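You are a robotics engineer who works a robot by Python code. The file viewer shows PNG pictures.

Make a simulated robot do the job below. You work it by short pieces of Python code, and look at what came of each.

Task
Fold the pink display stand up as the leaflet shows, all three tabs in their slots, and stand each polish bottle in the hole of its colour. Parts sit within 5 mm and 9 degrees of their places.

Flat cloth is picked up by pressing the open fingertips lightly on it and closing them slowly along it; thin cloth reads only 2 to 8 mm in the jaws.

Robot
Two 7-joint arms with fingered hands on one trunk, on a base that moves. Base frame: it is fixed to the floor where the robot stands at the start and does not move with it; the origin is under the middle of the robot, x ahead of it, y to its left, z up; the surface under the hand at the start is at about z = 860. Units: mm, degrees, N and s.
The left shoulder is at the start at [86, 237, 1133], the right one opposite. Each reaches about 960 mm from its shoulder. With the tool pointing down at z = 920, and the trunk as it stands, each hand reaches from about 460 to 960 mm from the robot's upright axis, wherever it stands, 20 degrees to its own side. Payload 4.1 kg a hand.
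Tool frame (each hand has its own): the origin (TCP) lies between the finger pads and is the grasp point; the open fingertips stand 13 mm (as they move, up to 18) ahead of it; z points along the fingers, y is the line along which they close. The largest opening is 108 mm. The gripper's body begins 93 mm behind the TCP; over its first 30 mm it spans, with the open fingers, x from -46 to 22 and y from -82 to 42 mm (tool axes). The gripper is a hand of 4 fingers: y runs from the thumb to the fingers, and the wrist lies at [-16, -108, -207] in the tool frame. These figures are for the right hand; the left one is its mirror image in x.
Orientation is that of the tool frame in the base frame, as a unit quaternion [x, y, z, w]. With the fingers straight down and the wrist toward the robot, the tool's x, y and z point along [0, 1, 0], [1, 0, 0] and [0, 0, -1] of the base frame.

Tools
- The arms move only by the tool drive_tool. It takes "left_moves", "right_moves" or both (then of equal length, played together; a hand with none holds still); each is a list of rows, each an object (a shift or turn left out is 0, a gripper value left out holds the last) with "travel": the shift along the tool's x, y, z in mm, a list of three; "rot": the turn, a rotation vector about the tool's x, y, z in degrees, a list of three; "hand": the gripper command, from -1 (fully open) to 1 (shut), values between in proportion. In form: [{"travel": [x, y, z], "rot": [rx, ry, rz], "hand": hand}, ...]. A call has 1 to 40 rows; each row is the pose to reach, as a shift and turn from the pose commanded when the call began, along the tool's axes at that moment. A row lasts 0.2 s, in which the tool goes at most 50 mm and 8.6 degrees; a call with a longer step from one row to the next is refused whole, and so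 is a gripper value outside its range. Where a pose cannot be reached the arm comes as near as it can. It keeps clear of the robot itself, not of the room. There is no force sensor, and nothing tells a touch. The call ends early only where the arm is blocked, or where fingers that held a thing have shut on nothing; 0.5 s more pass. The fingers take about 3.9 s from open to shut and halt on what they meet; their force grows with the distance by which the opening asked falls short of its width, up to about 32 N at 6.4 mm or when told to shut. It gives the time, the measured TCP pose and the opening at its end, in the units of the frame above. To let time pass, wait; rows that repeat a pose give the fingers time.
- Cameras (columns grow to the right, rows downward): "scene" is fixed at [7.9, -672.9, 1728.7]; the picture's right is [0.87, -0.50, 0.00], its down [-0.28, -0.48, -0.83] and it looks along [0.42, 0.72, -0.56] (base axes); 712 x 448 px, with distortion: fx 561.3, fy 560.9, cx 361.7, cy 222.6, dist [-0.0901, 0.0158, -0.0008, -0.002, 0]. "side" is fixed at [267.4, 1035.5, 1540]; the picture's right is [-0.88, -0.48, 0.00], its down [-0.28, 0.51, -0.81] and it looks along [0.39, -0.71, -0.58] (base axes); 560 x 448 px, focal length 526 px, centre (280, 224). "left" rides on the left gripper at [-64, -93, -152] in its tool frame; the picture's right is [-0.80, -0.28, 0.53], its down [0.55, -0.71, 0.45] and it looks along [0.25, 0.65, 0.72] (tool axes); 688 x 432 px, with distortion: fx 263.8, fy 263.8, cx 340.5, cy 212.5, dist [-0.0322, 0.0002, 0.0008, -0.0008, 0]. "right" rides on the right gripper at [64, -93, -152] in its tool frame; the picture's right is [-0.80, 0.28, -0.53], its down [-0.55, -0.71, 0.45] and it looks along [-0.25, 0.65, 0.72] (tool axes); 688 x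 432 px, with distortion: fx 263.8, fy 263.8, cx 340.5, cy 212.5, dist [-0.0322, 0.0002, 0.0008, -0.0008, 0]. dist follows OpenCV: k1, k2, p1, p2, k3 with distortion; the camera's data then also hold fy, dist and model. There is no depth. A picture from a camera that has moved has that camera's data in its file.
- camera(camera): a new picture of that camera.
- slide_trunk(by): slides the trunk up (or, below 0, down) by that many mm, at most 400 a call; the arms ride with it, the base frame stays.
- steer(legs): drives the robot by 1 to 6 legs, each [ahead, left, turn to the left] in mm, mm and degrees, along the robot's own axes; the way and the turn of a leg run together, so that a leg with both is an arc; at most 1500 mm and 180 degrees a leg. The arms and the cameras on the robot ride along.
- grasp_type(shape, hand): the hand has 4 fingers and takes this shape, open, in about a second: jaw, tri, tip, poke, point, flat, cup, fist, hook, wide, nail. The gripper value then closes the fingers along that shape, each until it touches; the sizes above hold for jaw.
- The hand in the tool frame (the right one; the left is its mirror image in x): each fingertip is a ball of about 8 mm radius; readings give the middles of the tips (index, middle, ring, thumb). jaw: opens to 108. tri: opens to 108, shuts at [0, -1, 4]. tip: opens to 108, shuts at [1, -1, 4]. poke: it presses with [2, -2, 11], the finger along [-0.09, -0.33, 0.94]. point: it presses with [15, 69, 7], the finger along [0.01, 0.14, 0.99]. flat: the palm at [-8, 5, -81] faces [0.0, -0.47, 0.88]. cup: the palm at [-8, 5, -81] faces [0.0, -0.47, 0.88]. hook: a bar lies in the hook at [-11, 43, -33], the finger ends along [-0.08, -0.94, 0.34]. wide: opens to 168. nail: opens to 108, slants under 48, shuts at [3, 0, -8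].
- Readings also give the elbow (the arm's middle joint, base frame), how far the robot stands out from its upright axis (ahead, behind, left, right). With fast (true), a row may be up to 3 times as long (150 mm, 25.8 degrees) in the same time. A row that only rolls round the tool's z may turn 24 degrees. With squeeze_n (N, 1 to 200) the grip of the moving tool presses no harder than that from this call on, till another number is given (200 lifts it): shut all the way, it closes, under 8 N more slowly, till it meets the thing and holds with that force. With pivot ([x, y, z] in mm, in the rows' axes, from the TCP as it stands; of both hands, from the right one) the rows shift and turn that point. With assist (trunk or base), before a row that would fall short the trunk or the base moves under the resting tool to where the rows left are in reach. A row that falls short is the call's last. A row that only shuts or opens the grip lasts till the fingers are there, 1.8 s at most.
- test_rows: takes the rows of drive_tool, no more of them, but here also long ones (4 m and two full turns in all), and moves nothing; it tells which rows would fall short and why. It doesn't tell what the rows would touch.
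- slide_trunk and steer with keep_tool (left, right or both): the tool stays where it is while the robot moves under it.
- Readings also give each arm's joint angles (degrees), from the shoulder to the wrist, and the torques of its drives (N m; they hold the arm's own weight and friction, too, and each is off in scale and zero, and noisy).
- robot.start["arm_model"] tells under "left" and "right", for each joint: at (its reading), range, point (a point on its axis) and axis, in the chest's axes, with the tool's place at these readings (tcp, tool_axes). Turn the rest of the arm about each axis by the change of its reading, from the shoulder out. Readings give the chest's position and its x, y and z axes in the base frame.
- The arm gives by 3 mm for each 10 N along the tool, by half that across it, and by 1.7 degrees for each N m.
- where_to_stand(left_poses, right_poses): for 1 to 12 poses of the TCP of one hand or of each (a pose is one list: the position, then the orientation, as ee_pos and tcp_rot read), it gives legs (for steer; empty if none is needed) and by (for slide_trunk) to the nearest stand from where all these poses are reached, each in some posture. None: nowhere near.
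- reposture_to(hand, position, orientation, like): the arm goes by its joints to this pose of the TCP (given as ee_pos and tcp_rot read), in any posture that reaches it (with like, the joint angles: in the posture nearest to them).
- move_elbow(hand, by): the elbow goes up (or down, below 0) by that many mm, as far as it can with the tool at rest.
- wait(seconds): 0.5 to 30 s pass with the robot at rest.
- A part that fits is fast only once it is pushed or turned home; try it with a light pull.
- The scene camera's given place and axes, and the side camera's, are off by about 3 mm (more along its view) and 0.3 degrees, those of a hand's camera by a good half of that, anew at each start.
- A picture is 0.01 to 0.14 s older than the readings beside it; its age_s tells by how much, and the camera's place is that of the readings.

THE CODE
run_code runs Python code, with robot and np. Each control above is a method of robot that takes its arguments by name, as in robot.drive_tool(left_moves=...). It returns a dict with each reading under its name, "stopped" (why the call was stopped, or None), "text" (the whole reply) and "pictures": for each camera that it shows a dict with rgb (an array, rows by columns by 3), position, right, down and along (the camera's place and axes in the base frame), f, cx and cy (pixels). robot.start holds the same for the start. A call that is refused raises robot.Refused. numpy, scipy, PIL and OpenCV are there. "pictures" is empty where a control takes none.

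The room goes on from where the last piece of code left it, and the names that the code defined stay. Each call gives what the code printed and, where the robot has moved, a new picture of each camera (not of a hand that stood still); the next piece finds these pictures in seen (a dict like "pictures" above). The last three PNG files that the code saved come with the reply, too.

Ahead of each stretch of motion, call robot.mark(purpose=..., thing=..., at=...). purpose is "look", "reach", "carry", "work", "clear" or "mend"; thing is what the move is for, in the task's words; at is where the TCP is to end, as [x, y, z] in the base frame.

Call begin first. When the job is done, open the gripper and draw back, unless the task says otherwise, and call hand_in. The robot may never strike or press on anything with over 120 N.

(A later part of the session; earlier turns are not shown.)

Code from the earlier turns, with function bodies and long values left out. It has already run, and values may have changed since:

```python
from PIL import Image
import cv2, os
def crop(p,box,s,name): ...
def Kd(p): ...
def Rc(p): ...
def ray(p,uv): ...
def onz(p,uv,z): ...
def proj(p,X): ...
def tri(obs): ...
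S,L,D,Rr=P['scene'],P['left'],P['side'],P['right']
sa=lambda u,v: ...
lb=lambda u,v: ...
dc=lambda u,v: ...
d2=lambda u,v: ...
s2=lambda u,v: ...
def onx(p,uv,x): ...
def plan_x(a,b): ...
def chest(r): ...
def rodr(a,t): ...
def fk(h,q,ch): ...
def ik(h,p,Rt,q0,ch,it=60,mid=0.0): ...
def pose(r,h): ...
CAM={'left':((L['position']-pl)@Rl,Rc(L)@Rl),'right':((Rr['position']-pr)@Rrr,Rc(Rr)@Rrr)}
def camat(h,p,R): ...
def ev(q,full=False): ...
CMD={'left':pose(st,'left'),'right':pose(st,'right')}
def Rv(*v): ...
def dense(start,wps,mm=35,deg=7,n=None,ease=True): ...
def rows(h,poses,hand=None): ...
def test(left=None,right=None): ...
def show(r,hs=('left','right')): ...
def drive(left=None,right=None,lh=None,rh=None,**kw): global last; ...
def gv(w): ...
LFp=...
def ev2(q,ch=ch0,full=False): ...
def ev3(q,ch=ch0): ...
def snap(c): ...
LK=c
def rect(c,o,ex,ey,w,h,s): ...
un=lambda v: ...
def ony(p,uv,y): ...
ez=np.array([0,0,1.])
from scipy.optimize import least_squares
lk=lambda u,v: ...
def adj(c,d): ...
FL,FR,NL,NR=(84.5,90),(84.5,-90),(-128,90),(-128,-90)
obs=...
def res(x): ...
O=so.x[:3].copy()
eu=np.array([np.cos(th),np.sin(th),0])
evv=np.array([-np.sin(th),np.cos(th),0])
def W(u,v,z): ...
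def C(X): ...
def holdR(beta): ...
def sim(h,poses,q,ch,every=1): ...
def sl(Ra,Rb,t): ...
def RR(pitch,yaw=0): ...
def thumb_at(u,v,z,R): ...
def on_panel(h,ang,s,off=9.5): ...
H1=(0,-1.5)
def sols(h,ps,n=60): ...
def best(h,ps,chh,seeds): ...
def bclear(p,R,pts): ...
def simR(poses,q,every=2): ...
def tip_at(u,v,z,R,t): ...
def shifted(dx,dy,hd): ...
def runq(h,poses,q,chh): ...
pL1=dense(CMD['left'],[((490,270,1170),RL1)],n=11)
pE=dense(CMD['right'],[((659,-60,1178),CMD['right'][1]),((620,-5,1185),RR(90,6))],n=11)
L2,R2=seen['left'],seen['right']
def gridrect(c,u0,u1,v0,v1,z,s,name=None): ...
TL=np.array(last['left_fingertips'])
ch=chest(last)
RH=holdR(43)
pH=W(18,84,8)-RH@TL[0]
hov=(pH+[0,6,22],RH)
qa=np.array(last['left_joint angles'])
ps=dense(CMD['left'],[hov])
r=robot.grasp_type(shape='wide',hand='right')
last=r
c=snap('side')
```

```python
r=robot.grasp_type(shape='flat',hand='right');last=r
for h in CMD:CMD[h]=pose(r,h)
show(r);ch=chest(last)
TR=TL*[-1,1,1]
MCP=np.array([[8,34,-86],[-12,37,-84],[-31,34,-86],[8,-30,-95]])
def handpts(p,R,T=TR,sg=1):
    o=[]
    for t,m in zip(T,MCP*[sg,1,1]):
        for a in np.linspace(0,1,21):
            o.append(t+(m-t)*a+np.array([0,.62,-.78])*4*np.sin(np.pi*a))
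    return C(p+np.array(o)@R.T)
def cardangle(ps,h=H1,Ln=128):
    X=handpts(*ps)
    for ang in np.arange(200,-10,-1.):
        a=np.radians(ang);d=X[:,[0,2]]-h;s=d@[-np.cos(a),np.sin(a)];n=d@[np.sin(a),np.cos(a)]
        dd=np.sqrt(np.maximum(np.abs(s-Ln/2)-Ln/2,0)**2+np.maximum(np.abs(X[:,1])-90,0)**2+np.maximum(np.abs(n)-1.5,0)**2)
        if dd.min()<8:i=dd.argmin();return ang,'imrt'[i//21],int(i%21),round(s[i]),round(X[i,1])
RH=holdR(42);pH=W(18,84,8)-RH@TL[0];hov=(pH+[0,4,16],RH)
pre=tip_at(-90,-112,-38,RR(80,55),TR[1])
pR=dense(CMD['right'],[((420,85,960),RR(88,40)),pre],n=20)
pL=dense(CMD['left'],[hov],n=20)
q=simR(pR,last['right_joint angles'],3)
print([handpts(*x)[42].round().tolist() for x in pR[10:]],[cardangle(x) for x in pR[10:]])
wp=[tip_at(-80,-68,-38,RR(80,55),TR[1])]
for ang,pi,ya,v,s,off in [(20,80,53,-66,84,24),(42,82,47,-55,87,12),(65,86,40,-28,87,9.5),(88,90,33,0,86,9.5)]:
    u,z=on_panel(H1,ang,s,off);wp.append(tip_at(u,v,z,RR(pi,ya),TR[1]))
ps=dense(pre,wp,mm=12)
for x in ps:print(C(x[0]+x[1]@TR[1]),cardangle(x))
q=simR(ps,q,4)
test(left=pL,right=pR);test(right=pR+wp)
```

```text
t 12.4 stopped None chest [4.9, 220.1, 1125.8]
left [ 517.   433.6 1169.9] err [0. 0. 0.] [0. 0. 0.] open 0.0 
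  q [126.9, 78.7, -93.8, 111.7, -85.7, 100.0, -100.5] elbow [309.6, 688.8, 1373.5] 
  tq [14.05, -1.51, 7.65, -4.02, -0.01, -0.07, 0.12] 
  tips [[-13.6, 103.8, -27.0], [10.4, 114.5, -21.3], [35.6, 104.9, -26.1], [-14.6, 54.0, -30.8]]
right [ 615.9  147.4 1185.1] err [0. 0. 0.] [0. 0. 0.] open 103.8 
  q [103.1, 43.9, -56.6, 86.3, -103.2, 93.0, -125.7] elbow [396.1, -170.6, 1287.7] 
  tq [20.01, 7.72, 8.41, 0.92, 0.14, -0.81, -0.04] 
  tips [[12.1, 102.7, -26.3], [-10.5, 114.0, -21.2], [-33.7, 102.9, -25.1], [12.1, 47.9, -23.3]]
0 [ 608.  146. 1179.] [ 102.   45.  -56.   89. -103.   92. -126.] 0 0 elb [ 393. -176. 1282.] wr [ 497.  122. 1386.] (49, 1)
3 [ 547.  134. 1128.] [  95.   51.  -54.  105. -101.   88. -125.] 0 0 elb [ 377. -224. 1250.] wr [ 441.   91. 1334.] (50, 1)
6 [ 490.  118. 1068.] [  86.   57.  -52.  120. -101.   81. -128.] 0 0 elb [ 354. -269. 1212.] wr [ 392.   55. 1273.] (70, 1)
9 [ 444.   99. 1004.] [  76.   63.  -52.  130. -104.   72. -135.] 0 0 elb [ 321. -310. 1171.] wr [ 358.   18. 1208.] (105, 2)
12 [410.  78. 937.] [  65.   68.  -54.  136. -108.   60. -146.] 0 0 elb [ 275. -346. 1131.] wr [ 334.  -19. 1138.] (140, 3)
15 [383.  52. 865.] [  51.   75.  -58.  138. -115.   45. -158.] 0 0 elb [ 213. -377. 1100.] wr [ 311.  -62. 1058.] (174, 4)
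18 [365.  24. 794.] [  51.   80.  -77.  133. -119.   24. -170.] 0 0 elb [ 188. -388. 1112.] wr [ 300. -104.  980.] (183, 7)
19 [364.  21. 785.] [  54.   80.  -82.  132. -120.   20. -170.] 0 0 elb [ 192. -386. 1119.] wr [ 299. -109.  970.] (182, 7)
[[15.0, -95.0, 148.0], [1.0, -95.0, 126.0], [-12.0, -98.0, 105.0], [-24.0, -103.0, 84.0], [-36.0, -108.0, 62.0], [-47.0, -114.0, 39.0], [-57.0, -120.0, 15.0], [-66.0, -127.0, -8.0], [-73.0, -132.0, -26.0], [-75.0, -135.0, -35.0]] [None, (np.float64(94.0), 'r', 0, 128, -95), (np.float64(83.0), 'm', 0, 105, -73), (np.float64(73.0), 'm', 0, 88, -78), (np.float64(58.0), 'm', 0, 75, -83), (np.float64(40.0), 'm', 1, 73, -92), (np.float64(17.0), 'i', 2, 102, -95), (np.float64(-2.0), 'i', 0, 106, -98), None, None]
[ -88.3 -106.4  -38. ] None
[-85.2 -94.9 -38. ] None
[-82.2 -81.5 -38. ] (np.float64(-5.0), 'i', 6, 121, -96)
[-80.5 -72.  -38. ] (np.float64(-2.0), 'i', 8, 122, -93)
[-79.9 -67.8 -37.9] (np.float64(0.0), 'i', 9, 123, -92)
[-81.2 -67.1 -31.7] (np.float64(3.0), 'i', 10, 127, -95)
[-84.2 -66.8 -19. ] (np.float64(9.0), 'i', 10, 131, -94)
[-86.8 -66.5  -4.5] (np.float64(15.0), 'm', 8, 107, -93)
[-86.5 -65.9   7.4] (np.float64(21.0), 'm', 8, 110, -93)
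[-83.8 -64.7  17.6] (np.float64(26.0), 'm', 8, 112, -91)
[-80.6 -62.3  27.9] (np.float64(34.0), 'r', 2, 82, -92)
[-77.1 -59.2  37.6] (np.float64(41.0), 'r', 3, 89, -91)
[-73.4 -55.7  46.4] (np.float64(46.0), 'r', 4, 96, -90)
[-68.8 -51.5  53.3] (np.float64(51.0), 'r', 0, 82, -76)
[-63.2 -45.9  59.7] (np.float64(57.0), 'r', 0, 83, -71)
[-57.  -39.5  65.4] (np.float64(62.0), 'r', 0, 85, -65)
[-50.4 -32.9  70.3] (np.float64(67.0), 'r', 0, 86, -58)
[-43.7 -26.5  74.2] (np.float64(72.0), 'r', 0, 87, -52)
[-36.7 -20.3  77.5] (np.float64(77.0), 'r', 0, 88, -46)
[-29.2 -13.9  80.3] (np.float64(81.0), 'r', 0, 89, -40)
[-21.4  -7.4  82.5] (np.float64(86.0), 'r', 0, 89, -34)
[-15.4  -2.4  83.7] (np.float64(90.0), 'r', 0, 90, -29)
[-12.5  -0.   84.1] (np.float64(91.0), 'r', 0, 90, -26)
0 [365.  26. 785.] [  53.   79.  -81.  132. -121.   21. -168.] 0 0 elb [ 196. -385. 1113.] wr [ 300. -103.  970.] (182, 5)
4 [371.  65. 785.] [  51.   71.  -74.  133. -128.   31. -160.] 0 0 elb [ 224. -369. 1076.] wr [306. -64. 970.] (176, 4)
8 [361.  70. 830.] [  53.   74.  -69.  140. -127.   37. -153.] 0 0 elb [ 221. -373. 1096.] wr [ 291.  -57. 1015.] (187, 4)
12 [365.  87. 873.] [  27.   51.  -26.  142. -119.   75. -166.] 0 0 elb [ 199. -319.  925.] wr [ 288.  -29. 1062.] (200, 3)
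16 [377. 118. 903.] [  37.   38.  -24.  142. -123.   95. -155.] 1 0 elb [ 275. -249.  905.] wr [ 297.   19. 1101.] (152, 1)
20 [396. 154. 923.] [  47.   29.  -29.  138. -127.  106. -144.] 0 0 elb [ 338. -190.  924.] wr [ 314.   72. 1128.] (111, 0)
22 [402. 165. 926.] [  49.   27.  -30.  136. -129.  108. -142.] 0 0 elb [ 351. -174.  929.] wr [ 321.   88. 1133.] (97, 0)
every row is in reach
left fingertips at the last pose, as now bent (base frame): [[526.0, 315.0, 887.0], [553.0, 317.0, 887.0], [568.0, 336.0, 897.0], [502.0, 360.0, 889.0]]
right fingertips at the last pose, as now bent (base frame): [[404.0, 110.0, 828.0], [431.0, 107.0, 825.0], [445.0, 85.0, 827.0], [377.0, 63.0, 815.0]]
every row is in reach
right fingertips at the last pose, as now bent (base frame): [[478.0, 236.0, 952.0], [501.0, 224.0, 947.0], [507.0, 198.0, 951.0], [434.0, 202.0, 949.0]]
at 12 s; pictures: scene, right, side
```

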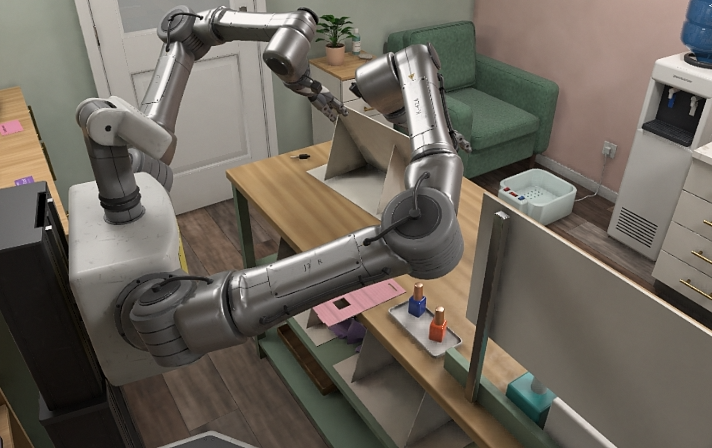

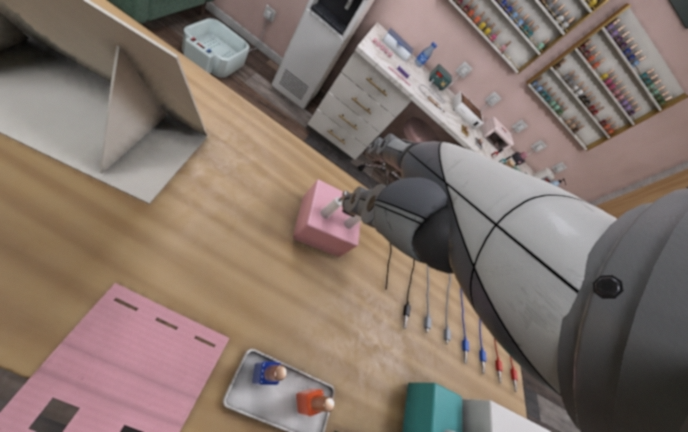

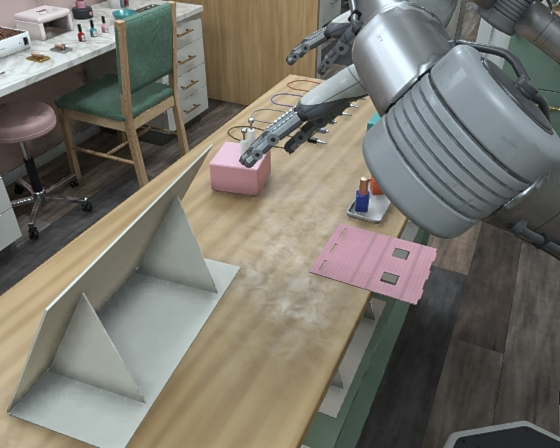

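```python
pre=tip_at(-88,-118,-36,RR(88,52),TR[1])
pR=dense(CMD['right'],[tip_at(5,-100,170,RR(90,33),TR[1]),tip_at(-85,-122,30,RR(89,48),TR[1]),pre],n=20)
pL=dense(CMD['left'],[hov],n=20)
q=simR(pR,last['right_joint angles'],3)
print([handpts(*x)[[0,42]].round().tolist() for x in pR[12:]],[cardangle(x) for x in pR[14:]])
wp=[tip_at(-79,-72,-36,RR(88,55),TR[1])]
for ang,pi,ya,v,s,off in [(20,90,56,-70,83,24),(42,93,52,-60,87,13),(65,94,42,-28,88,11),(90,94,25,8,86,11)]:
    u,z=on_panel(H1,ang,s,off);wp.append(tip_at(u,v,z,RR(pi,ya),TR[1]))
ps=dense(pre,wp,mm=12)
for x in ps:print(C(x[0]+x[1]@TR[1]),C(x[0]+x[1]@TR[2]),cardangle(x))
q=simR(ps,q,3)
test(left=pL,right=pR);_=test(right=pR+wp)
```

```text
0 [ 607.  144. 1180.] [ 102.   45.  -56.   88. -103.   93. -126.] 0 0 elb [ 392. -177. 1283.] wr [ 497.  120. 1387.] (49, 1)
3 [ 545.  122. 1137.] [  95.   52.  -53.  105. -100.   89. -126.] 0 0 elb [ 371. -231. 1254.] wr [ 440.   80. 1344.] (53, 1)
6 [ 485.   97. 1084.] [  87.   60.  -51.  119.  -98.   82. -130.] 0 0 elb [ 340. -282. 1220.] wr [ 389.   38. 1291.] (83, 1)
9 [ 435.   72. 1025.] [  76.   67.  -49.  130.  -98.   74. -137.] 0 0 elb [ 298. -327. 1184.] wr [ 351.   -3. 1232.] (121, 2)
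12 [390.  42. 960.] [  64.   75.  -49.  139. -101.   63. -147.] 0 0 elb [ 239. -366. 1153.] wr [ 315.  -44. 1166.] (166, 3)
15 [357.  17. 887.] [  51.   81.  -54.  141. -107.   50. -160.] 0 0 elb [ 184. -389. 1129.] wr [ 294.  -78. 1092.] (184, 9)
18 [358.  15. 812.] [  43.   78.  -60.  136. -114.   42. -170.] 0 0 elb [ 178. -389. 1087.] wr [ 301.  -88. 1015.] (185, 5)
19 [359.  15. 802.] [  45.   78.  -64.  135. -115.   39. -170.] 0 0 elb [ 183. -387. 1091.] wr [ 303.  -89. 1005.] (183, 5)
[[[-62.0, -100.0, 125.0], [-30.0, -137.0, 124.0]], [[-80.0, -106.0, 101.0], [-47.0, -143.0, 100.0]], [[-95.0, -112.0, 77.0], [-61.0, -146.0, 76.0]], [[-106.0, -114.0, 52.0], [-70.0, -147.0, 51.0]], [[-111.0, -114.0, 26.0], [-73.0, -145.0, 25.0]], [[-113.0, -113.0, -0.0], [-75.0, -144.0, -1.0]], [[-114.0, -112.0, -21.0], [-75.0, -142.0, -22.0]], [[-114.0, -112.0, -31.0], [-74.0, -141.0, -32.0]]] [None, None, None, None, None, None]
[ -86.3 -111.9  -36. ] [ -72.4 -135.1  -31.5] None
[-83.2 -99.3 -36. ] [ -69.  -122.3  -31.5] None
[-80.1 -84.8 -36. ] [ -65.6 -107.6  -31.5] (np.float64(-2.0), 'i', 6, 116, -96)
[-78.7 -75.  -36. ] [-63.9 -97.6 -31.5] (np.float64(3.0), 'i', 9, 120, -96)
[-79.1 -71.9 -35.9] [-64.1 -94.3 -31.4] (np.float64(4.0), 'i', 10, 122, -96)
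[-80.8 -71.3 -29.5] [-65.6 -93.7 -24.9] (np.float64(7.0), 'i', 10, 124, -95)
[-83.4 -70.8 -17. ] [-68.1 -93.  -12.4] (np.float64(13.0), 'i', 10, 127, -95)
[-85.6 -70.3  -3.2] [-70.1 -92.4   1.6] (np.float64(18.0), 'i', 9, 130, -91)
[-85.6 -70.2   7.9] [-70.2 -92.3  12.8] (np.float64(24.0), 'm', 8, 108, -94)
[-83.3 -69.5  18.5] [-68.2 -91.8  23.4] (np.float64(30.0), 'm', 8, 110, -93)
[-80.3 -67.2  29. ] [-65.5 -89.7  34. ] (np.float64(37.0), 'r', 2, 81, -94)
[-77.  -64.   38.6] [-62.5 -86.7  43.8] (np.float64(44.0), 'r', 3, 88, -94)
[-73.7 -60.4  46.4] [-59.5 -83.2  51.7] (np.float64(50.0), 'r', 4, 95, -92)
[-68.9 -56.9  53.4] [-55.5 -80.2  58.7] (np.float64(55.0), 'r', 5, 102, -91)
[-63.6 -51.   60. ] [-51.  -74.7  65.3] (np.float64(59.0), 'r', 3, 96, -81)
[-58.1 -43.5  65.7] [-46.4 -67.7  71.1] (np.float64(63.0), 'r', 0, 86, -68)
[-52.6 -35.5  70.4] [-41.8 -60.1  75.8] (np.float64(67.0), 'r', 0, 87, -60)
[-47.2 -28.   73.6] [-37.2 -52.9  79.1] (np.float64(71.0), 'r', 0, 88, -53)
[-41.  -22.4  76.3] [-32.2 -47.7  81.8] (np.float64(74.0), 'r', 0, 89, -48)
[-34.9 -16.6  78.9] [-27.4 -42.4  84.3] (np.float64(78.0), 'r', 0, 90, -42)
[-28.9 -10.8  81.1] [-22.6 -36.9  86.5] (np.float64(81.0), 'r', 0, 90, -37)
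[-23.   -4.9  82.8] [-18.  -31.2  88.3] (np.float64(84.0), 'r', 0, 91, -31)
[-17.2   1.2  84. ] [-13.5 -25.4  89.5] (np.float64(87.0), 'r', 0, 92, -25)
[-13.    5.8  84.4] [-10.2 -20.9  89.9] (np.float64(89.0), 'r', 0, 92, -21)
[-11.    8.   84.5] [ -8.7 -18.7  90. ] (np.float64(90.0), 'r', 0, 91, -19)
0 [361.  20. 802.] [  45.   76.  -64.  135. -116.   40. -169.] 0 0 elb [ 189. -385. 1086.] wr [ 305.  -84. 1005.] (181, 5)
3 [370.  55. 802.] [  48.   69.  -64.  134. -118.   45. -166.] 0 0 elb [ 225. -365. 1062.] wr [ 318.  -51. 1005.] (168, 4)
6 [366.  57. 823.] [  51.   70.  -63.  135. -114.   48. -167.] 0 0 elb [ 233. -364. 1075.] wr [ 319.  -46. 1029.] (165, 4)
9 [365.  59. 862.] [  56.   70.  -61.  137. -109.   53. -163.] 0 0 elb [ 245. -361. 1099.] wr [ 319.  -39. 1071.] (160, 3)
12 [369.  71. 894.] [  62.   68.  -59.  138. -106.   60. -156.] 0 0 elb [ 273. -346. 1113.] wr [ 323.  -18. 1107.] (147, 3)
15 [375.  97. 915.] [  67.   61.  -58.  138. -108.   68. -143.] 0 0 elb [ 312. -317. 1118.] wr [ 321.   15. 1128.] (122, 1)
18 [381. 130. 926.] [  72.   53.  -58.  137. -112.   76. -130.] 0 0 elb [ 356. -275. 1121.] wr [ 319.   55. 1140.] (89, 1)
21 [389. 163. 933.] [  76.   45.  -59.  135. -115.   85. -117.] 0 0 elb [ 392. -226. 1123.] wr [ 317.   97. 1147.] (66, 0)
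24 [395. 187. 935.] [  79.   39.  -60.  133. -117.   90. -108.] 0 0 elb [ 412. -189. 1124.] wr [ 316.  128. 1149.] (37, 0)
every row is in reach
left fingertips at the last pose, as now bent (base frame): [[526.0, 315.0, 887.0], [553.0, 317.0, 887.0], [568.0, 336.0, 897.0], [502.0, 360.0, 889.0]]
right fingertips at the last pose, as now bent (base frame): [[407.0, 106.0, 832.0], [433.0, 102.0, 827.0], [447.0, 79.0, 831.0], [376.0, 60.0, 826.0]]
every row is in reach
right fingertips at the last pose, as now bent (base frame): [[481.0, 248.0, 954.0], [502.0, 232.0, 948.0], [504.0, 205.0, 953.0], [432.0, 220.0, 954.0]]
at 12 s; pictures: scene, side
```

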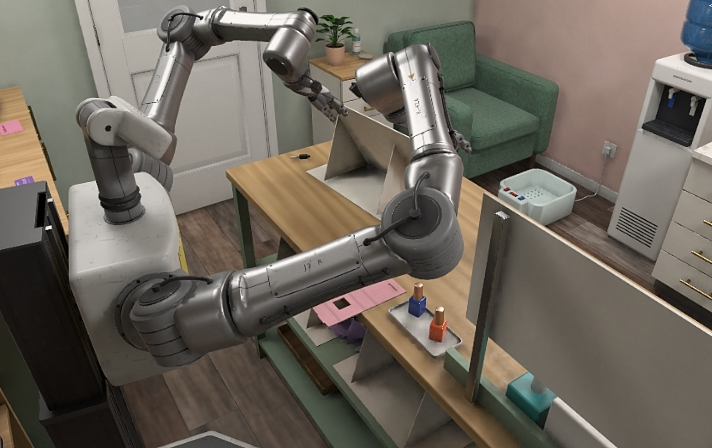

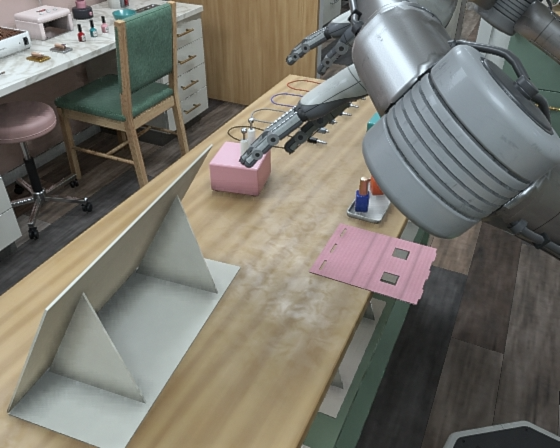

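```python
robot.mark(purpose='reach',thing='pink display stand',at=hov[0].tolist())
r=drive(left=pL,right=pR)
def tipsC(r,h):
    p,R=pose(r,h);return C(p+np.array(r[h+'_fingertips'])@R.T)
print(tipsC(r,'left'),tipsC(r,'right'))
L3=snap('left');R3=snap('right')
gridrect(L3,-140,100,-110,110,0,4,'a.png')
def overlay(c,box,s,name,pts=None,lines=None):
    im=np.array(Image.fromarray(c['rgb']).crop(box).resize((int((box[2]-box[0])*s),int((box[3]-box[1])*s)),Image.BICUBIC))
    f=lambda X:tuple(int(round(v)) for v in (proj(c,W(*X))[0]-box[:2]+.5)*s-.5)
    for X in (pts if pts is not None else []):cv2.circle(im,f(X),3,(0,255,0),-1)
    for ln in (lines or []):
        for a,b in zip(ln[:-1],ln[1:]):cv2.line(im,f(a),f(b),(0,0,255),1)
    Image.fromarray(im).save(name)
overlay(L3,(230,40,530,290),4,'b.png',tipsC(r,'left'),[[(84.5,90,0),(0,90,0),(-128,90,0),(-128,-90,0),(84.5,-90,0)],[(0,90,0),(0,-90,0)]])
```

```text
t 17.5 stopped None chest [4.5, 219.9, 1125.1]
left [495.7 415.4 862.3] err [-1.2  0.5  0.7] [ 0.2 -0.1  0.1] open 0.0 
  q [90.7, 88.3, -107.7, 128.6, -113.7, 24.6, -168.3] elbow [304.4, 763.8, 1246.4] 
  tq [13.32, 5.17, 8.26, 0.84, 0.61, -0.87, 0.11] 
  tips [[-13.6, 103.8, -27.0], [10.4, 114.5, -21.3], [35.6, 104.9, -26.1], [-14.6, 54.0, -30.8]]
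right [360.3  15.  802.9] err [1.2 0.4 0.8] [-0.1  0.  -0.1] open 103.8 
  q [41.2, 76.7, -59.4, 134.4, -114.0, 41.5, -172.1] elbow [177.0, -386.7, 1073.6] 
  tq [10.35, 12.12, 6.99, 5.59, 0.9, -1.07, -0.06] 
  tips [[12.8, 103.8, -27.0], [-10.5, 114.0, -21.2], [-34.7, 105.3, -25.8], [14.0, 54.2, -29.3]]
[[ 17.2  88.5  24.4]
 [ 44.1  88.5  24.4]
 [ 61.7 106.9  34.5]
 [ -4.4 133.5  26.8]] [[-111.7 -112.   -30. ]
 [ -86.9 -118.2  -35.5]
 [ -73.3 -140.1  -31.2]
 [-143.2 -150.4  -29.4]]
at 18 s; pictures: scene, right, left, side, a.png, b.png
```

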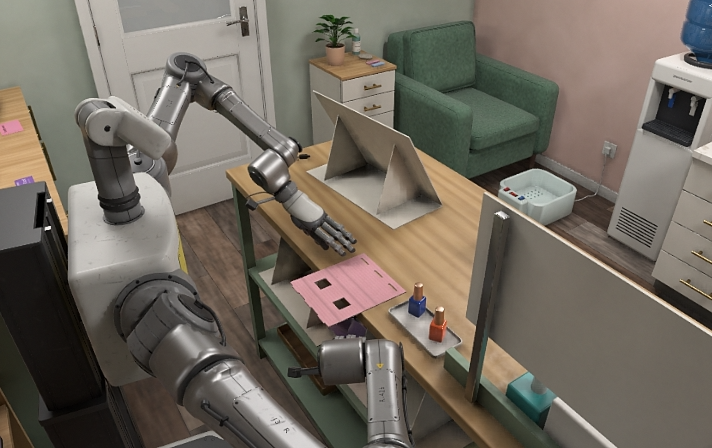

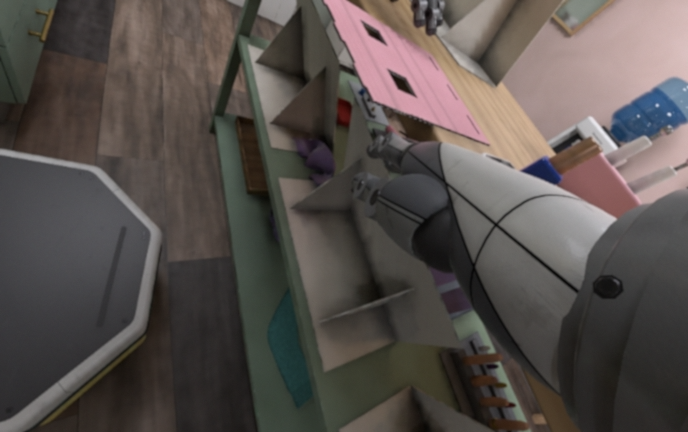

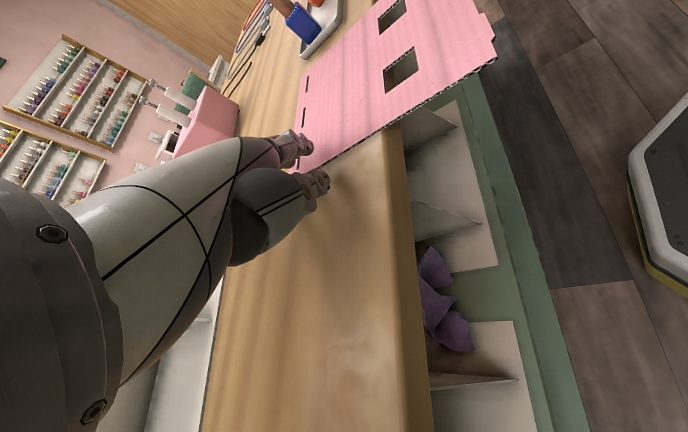

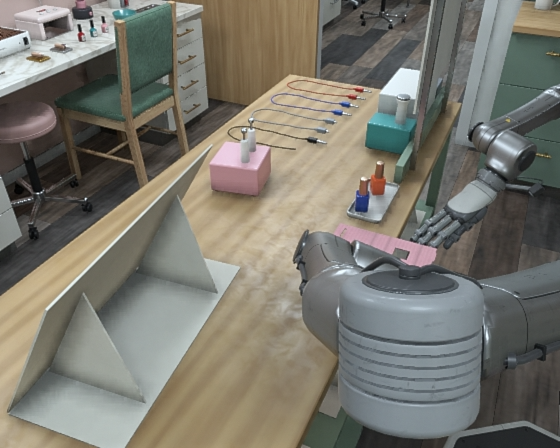

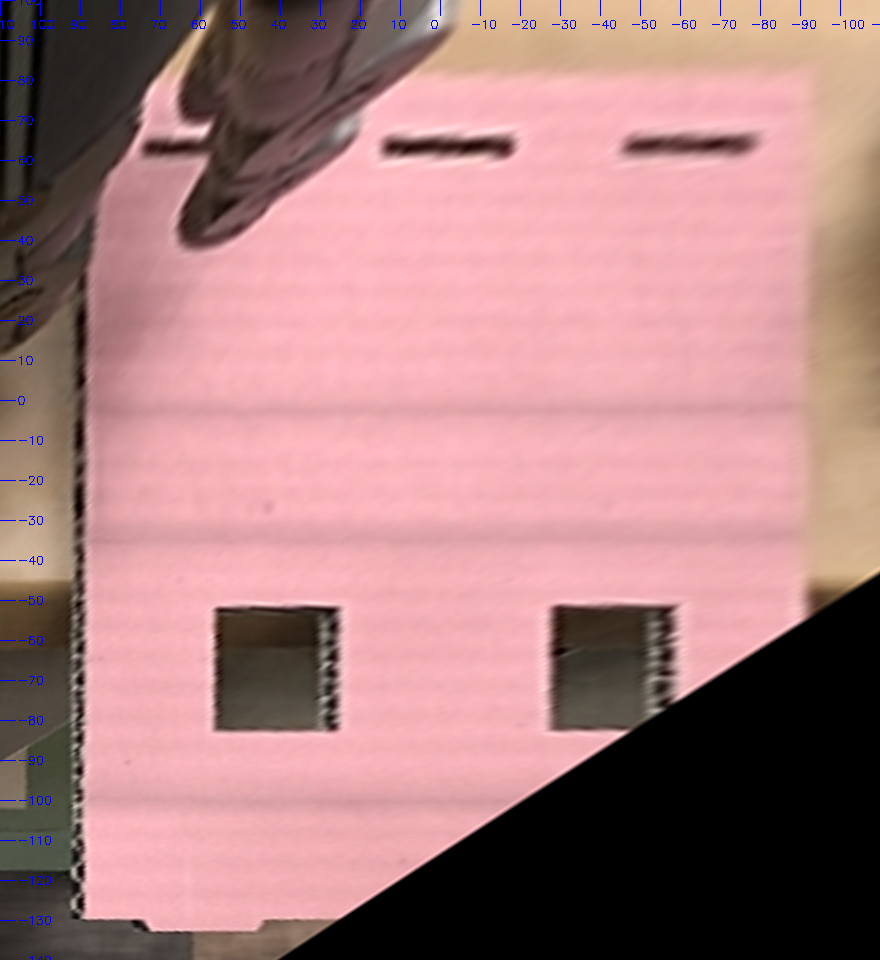

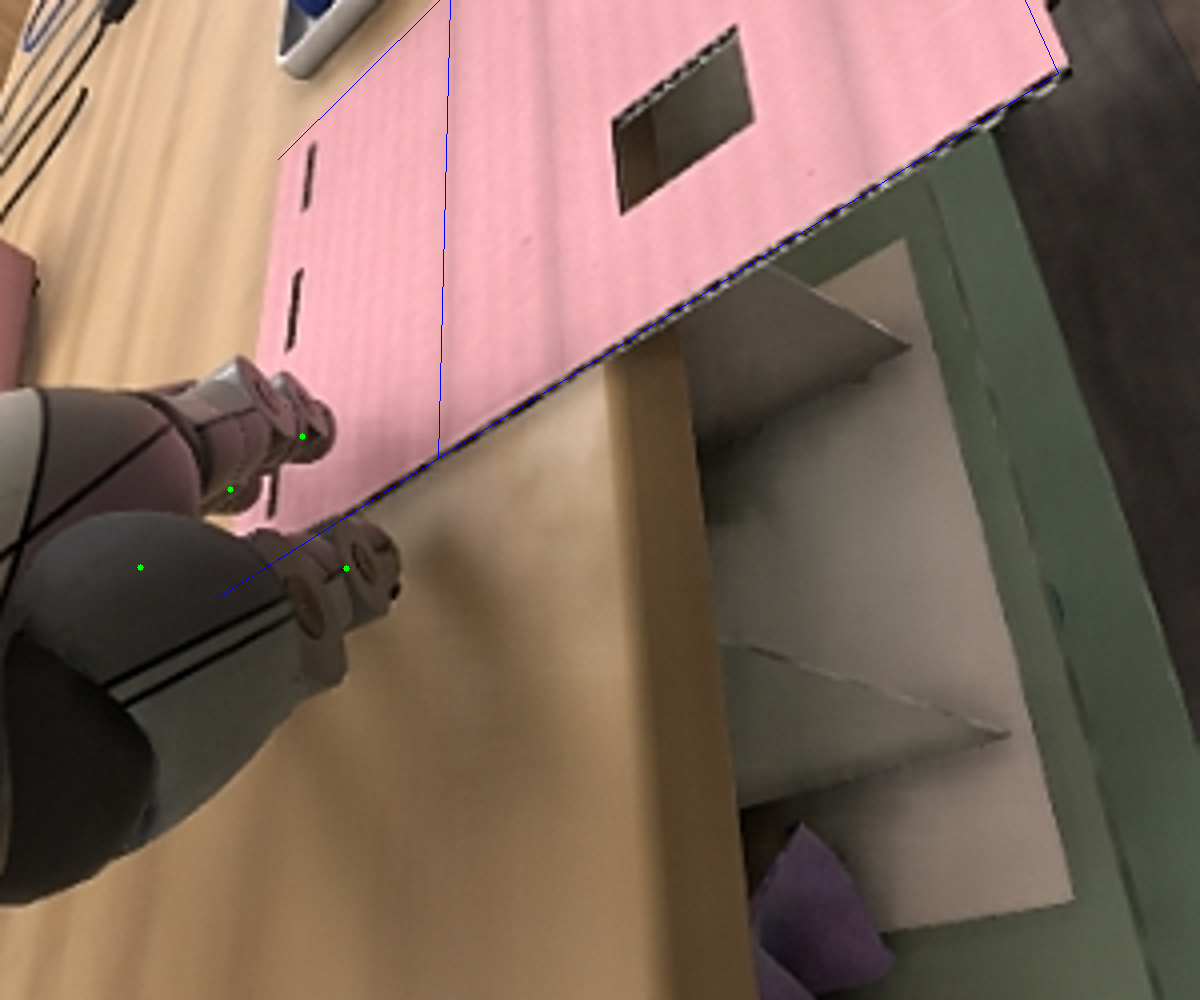

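```python
def rp(c,x,y): return proj(c,W(100-x*0-y/4,110-x/4,0))[0]
t34=np.radians(3.4);eu0=np.array([np.cos(t34),np.sin(t34),0]);ev0=np.array([-eu0[1],eu0[0],0])
def rp0(x,y): return proj(L,np.array([513,223,865.])+(110-y/5)*eu0+(110-x/5)*ev0)[0]
HL,HR,S1,S2_,S3=(-65,42),(-65,-42),(66.4,60),(66.4,0),(66.4,-60)
obs=[o for o in obs if o[0] in(0,1,3)]
obs+=[(2,k,rp0(*p)) for k,p in [(FL,(103,121)),(FR,(1003,121)),(NL,(103,1183)),(NR,(1002,1183)),(HL,(343,867)),(HR,(762,867)),(S1,(254,211)),(S2_,(553,211)),(S3,(853,211))]]
obs+=[(4,k,rp(L2,*p)) for k,p in [(FL,(85,56)),(NL,(84,903)),(HL,(276,651)),(S1,(205,127.5)),(S2_,(444,127.5))]]
obs+=[(5,k,rp(L3,*p)) for k,p in [(NL,(84,919)),(FR,(812,69)),(HL,(278,669)),(HR,(614,668)),(S2_,(449,146)),(S3,(690,145))]]
obs+=[(6,k,rp(R2,*p)) for k,p in [(FL,(75,68)),(FR,(797,66)),(HL,(268,667)),(S1,(194,142)),(S2_,(434,142)),(S3,(676,141))]]
cams=[S,D,L,LK,L2,L3,R2];grp=[0,1,2,2,2,2,3]
def adjc(c,d):
    M=Rc(c);return adj(c,np.r_[M.T@d[:3],M.T@d[3:]])
def res(x):
    o=x[:3];t=np.radians(x[3]);s=x[4];a=np.array([np.cos(t),np.sin(t),0]);b=np.array([-a[1],a[0],0])
    g=x[5:29].reshape(4,6);d=x[29:].reshape(-1,6);out=[]
    cs=[adj(adjc(c,g[grp[i]]),d[i]) for i,c in enumerate(cams)]
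    for i,uv,px in obs: out+=list((proj(cs[i],o+s*(uv[0]*a+uv[1]*b))[0]-px)/.3)
    sg=np.array([[2.5]*3+[.2]*3]*2+[[1.3]*3+[.13]*3]*2)
    return np.r_[out,(g/sg).ravel(),(d/([.7]*3+[.1]*3)).ravel()]
so=least_squares(res,np.r_[O,3.36,1,np.zeros(24+6*len(cams))])
print(np.round(so.x[:5],3).tolist(),so.cost,np.sqrt(np.diag(np.linalg.inv(so.jac.T@so.jac)))[:5]);print(np.round(so.x[5:].reshape(-1,6),2).tolist())
gridrect(R3,-140,100,-110,110,0,4,'a.png')
```

```text
[512.131, 224.899, 863.548, 3.357, 0.998] 14.710823336784355 [0.7 0.8 1.3 0.1 0. ]
[[0.71, 0.66, -0.7, -0.1, 0.12, -0.01], [0.65, -0.99, -2.0, -0.04, -0.02, -0.03], [-0.88, 1.23, -0.41, -0.16, 0.05, 0.05], [0.16, 0.46, 0.94, -0.03, 0.05, 0.02], [0.01, -0.09, -0.01, -0.03, -0.0, -0.02], [-0.08, 0.05, 0.15, 0.01, 0.01, 0.01], [0.05, 0.29, -0.99, 0.07, 0.02, -0.03], [0.2, -0.06, 0.06, -0.01, -0.01, -0.0], [-0.22, 0.02, 0.2, 0.0, 0.03, -0.0], [-0.06, -0.02, 0.81, -0.0, 0.06, 0.07], [0.1, -0.17, -0.23, -0.02, -0.01, -0.03]]
at 18 s; pictures: a.png
```

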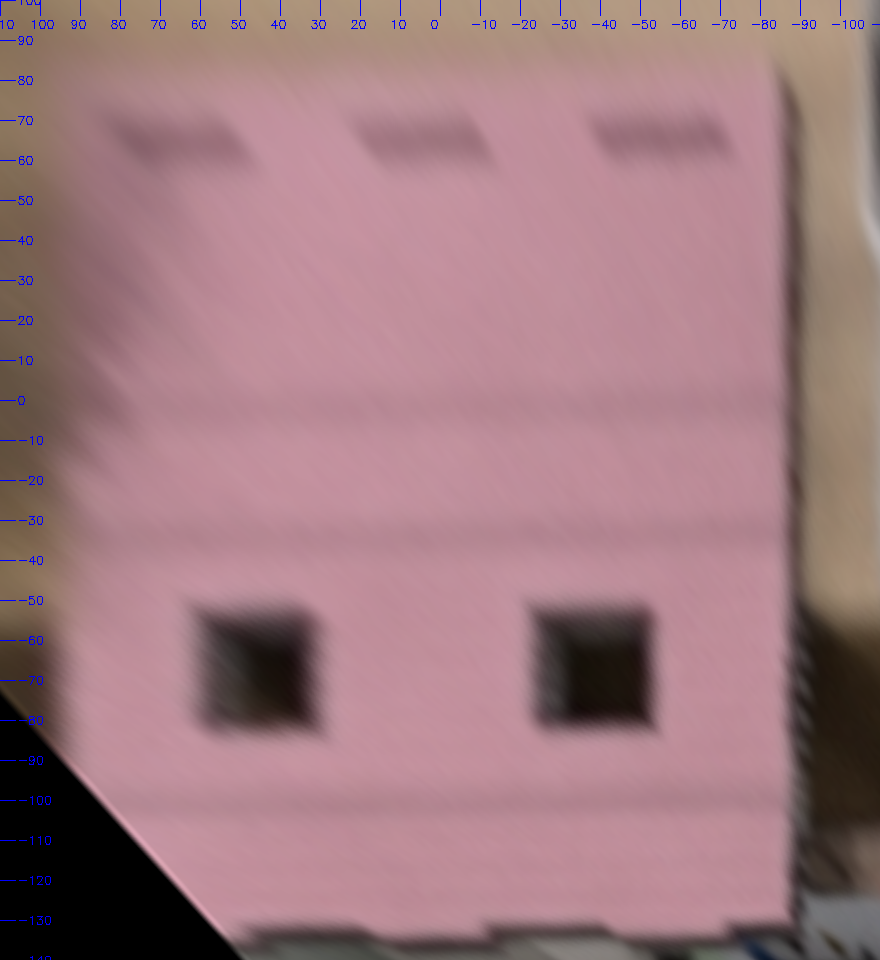

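```python
O=np.array([512.1,224.9,863.3]);G=dict(zip(('scene','side','left','right'),so.x[5:29].reshape(4,6)))
def snap(c): return adjc(robot.camera(camera=c)['pictures'][c],G[c])
def dv(u,v,z): return u*eu+v*evv+z*ez
p0=CMD['left'][0]
ps=[(p0+dv(*d),RH) for d in [(-.3,-2,-4),(-.8,-4,-10),(-1,-4.8,-15),(-1,-4.8,-19),(-1,-4.8,-21.5)]]
robot.mark(purpose='work',thing='pink display stand (hold its base down)',at=ps[-1][0].tolist())
r=drive(left=ps);print(tipsC(r,'left'))
L4=snap('left')
flat_lines=[[(84.5,90,0),(0,90,0),(-128,90,0),(-128,-90,0),(84.5,-90,0),(84.5,90,0)],[(0,90,0),(0,-90,0)]]
overlay(L4,(230,40,530,290),4,'b.png',tipsC(r,'left'),flat_lines)
```

```text
t 19.0 stopped None chest [5.0, 220.1, 1125.6]
left [494.4 410.4 842.2] err [-1.8  0.3  2.1] [-0.4 -0.4 -0. ] open 0.0 
  q [88.0, 85.9, -106.8, 128.7, -121.5, 24.3, -160.9] elbow [319.0, 756.2, 1232.2] 
  tq [11.65, 5.67, 6.77, 0.34, 0.38, -0.47, 0.08] 
  tips [[-12.4, 104.4, -27.3], [11.9, 115.1, -22.0], [35.6, 104.9, -26.1], [-13.9, 53.6, -31.0]]
[[ 17.7  84.    6.2]
 [ 44.8  84.1   6.8]
 [ 61.  102.5  15.7]
 [ -4.6 129.8   7.8]]
at 19 s; pictures: scene, left, side, b.png
```

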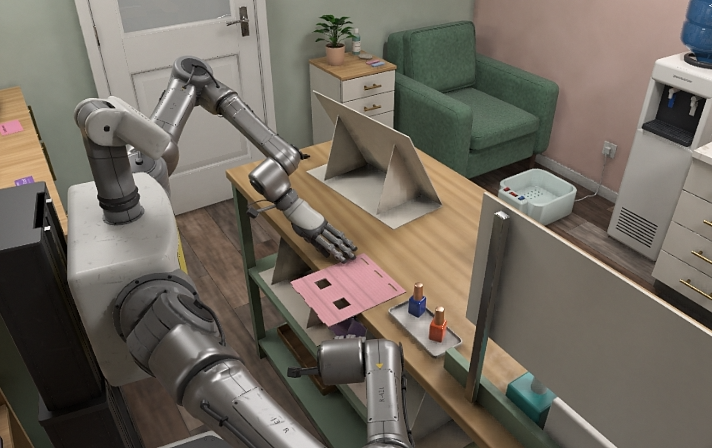

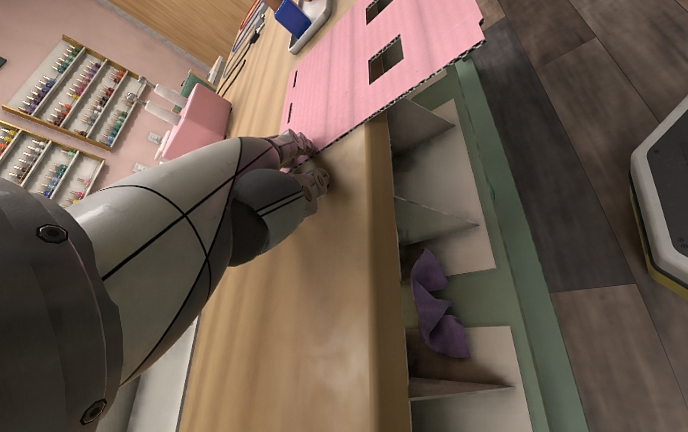

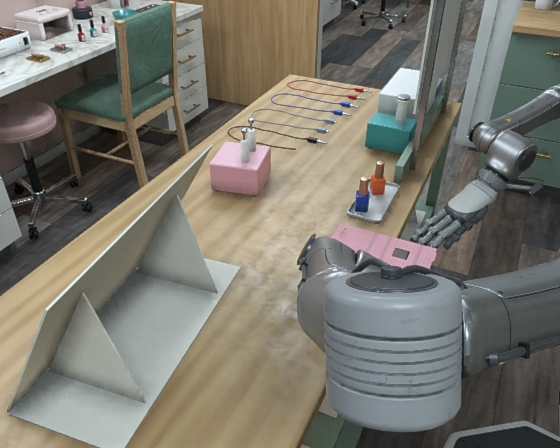

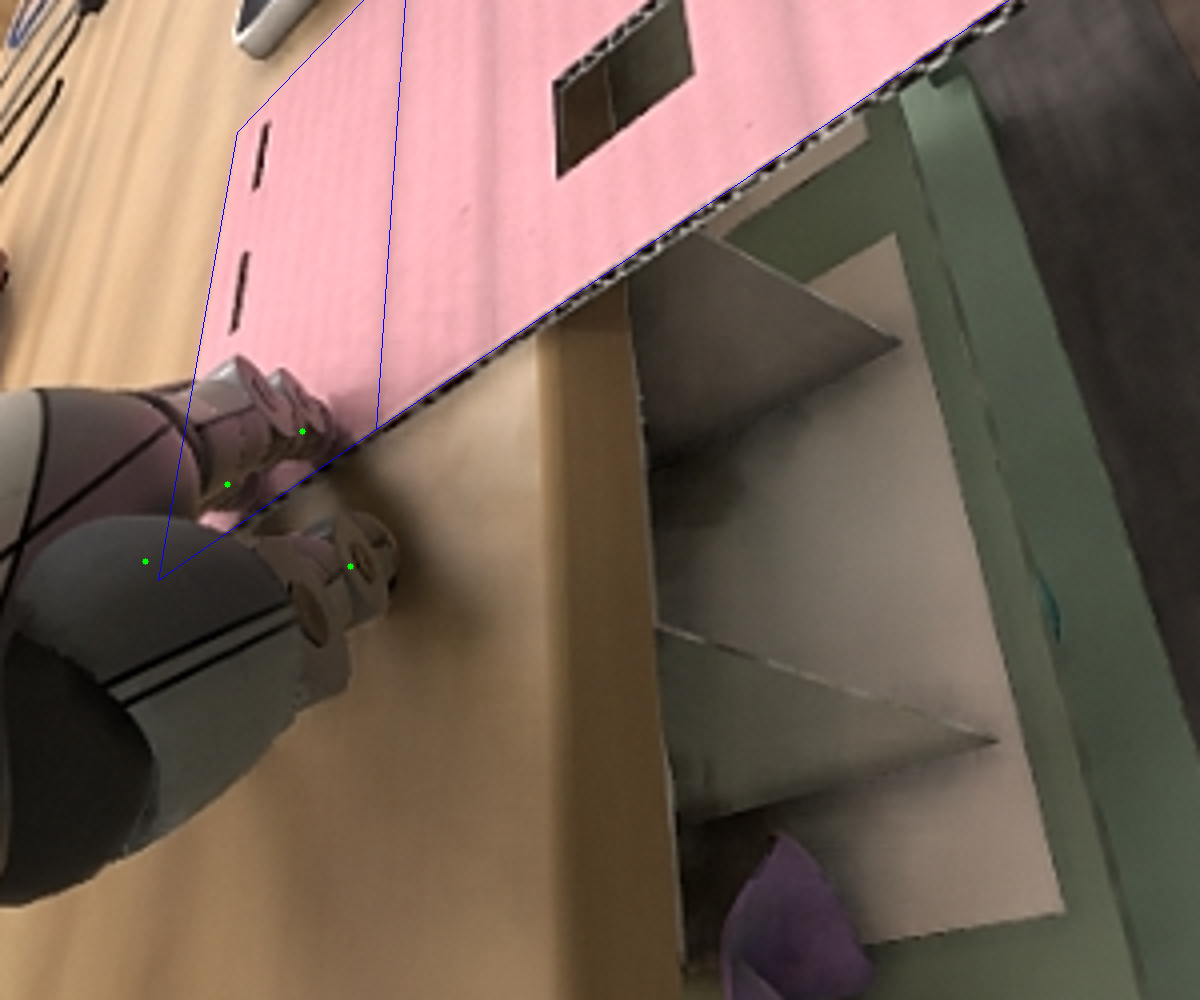

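```python
def about(ps,c,R,d=0): return (np.array(c)+R@(ps[0]-c)+d,R@ps[1])
pre=CMD['right']
wp=[tip_at(-79,-72,-36,RR(88,55),TR[1])]
for ang,pi,ya,v,s,off in [(20,90,56,-70,83,24),(42,93,52,-60,87,13),(65,94,42,-28,88,11),(90,94,25,8,86,11)]:
    u,z=on_panel(H1,ang,s,off);wp.append(tip_at(u,v,z,RR(pi,ya),TR[1]))
lift=dense(pre,wp,mm=12)
hl=about(CMD['left'],W(31,84,5),Rv(*(eu*1.5)),dv(0,0,-2.5))
print(C(hl[0]+TL@hl[1].T))
pl_=dense(CMD['left'],[hl],n=3)+[hl]*5
robot.mark(purpose='work',thing='pink display stand (fold 1: raise the card)',at=lift[-1][0].tolist())
r=drive(left=pl_,right=lift[:8]);print(tipsC(r,'left'),tipsC(r,'right'))
L4=snap('left');S4=snap('scene')
overlay(L4,(230,0,530,250),4,'b.png',tipsC(r,'left'),flat_lines)
overlay(S4,(270,220,430,350),6,'a.png',tipsC(r,'left'),flat_lines)
```

```text
[[ 18.4  83.5   0.1]
 [ 45.3  83.5   0.1]
 [ 62.9 101.6  10.6]
 [ -3.2 128.4   3.6]]
t 21.0 stopped None chest [4.8, 220.5, 1125.2]
left [495.2 410.4 844.1] err [-0.9 -0.4  3.8] [-1.3 -0.5  0. ] open 0.0 
  q [88.4, 85.7, -106.7, 128.9, -121.2, 25.1, -161.1] elbow [321.9, 753.4, 1232.5] 
  tq [10.51, 4.7, 5.3, 0.8, 0.32, 0.12, -0.1] 
  tips [[-11.8, 103.9, -26.3], [11.7, 114.2, -21.4], [35.6, 104.9, -26.1], [-14.5, 53.0, -29.9]]
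right [364.   58.5 839.4] err [0.8 1.7 0.8] [ 0.2 -0.3 -0.3] open 103.8 
  q [49.8, 69.6, -58.7, 136.2, -112.1, 51.4, -166.8] elbow [232.8, -365.7, 1073.4] 
  tq [11.85, 9.39, 7.08, 4.56, 1.0, -1.22, -0.12] 
  tips [[12.8, 103.8, -27.0], [-10.5, 114.0, -21.2], [-34.7, 105.3, -25.8], [14.0, 54.2, -29.3]]
[[ 19.1  84.4   6.2]
 [ 45.2  84.6   7.1]
 [ 61.8 102.2  16.9]
 [ -4.4 129.8   7.9]] [[-109.7  -64.8    4.2]
 [ -84.6  -69.6   -1.4]
 [ -69.6  -90.5    3.2]
 [-138.7 -105.1    6. ]]
at 21 s; pictures: scene, right, side, b.png, a.png
```

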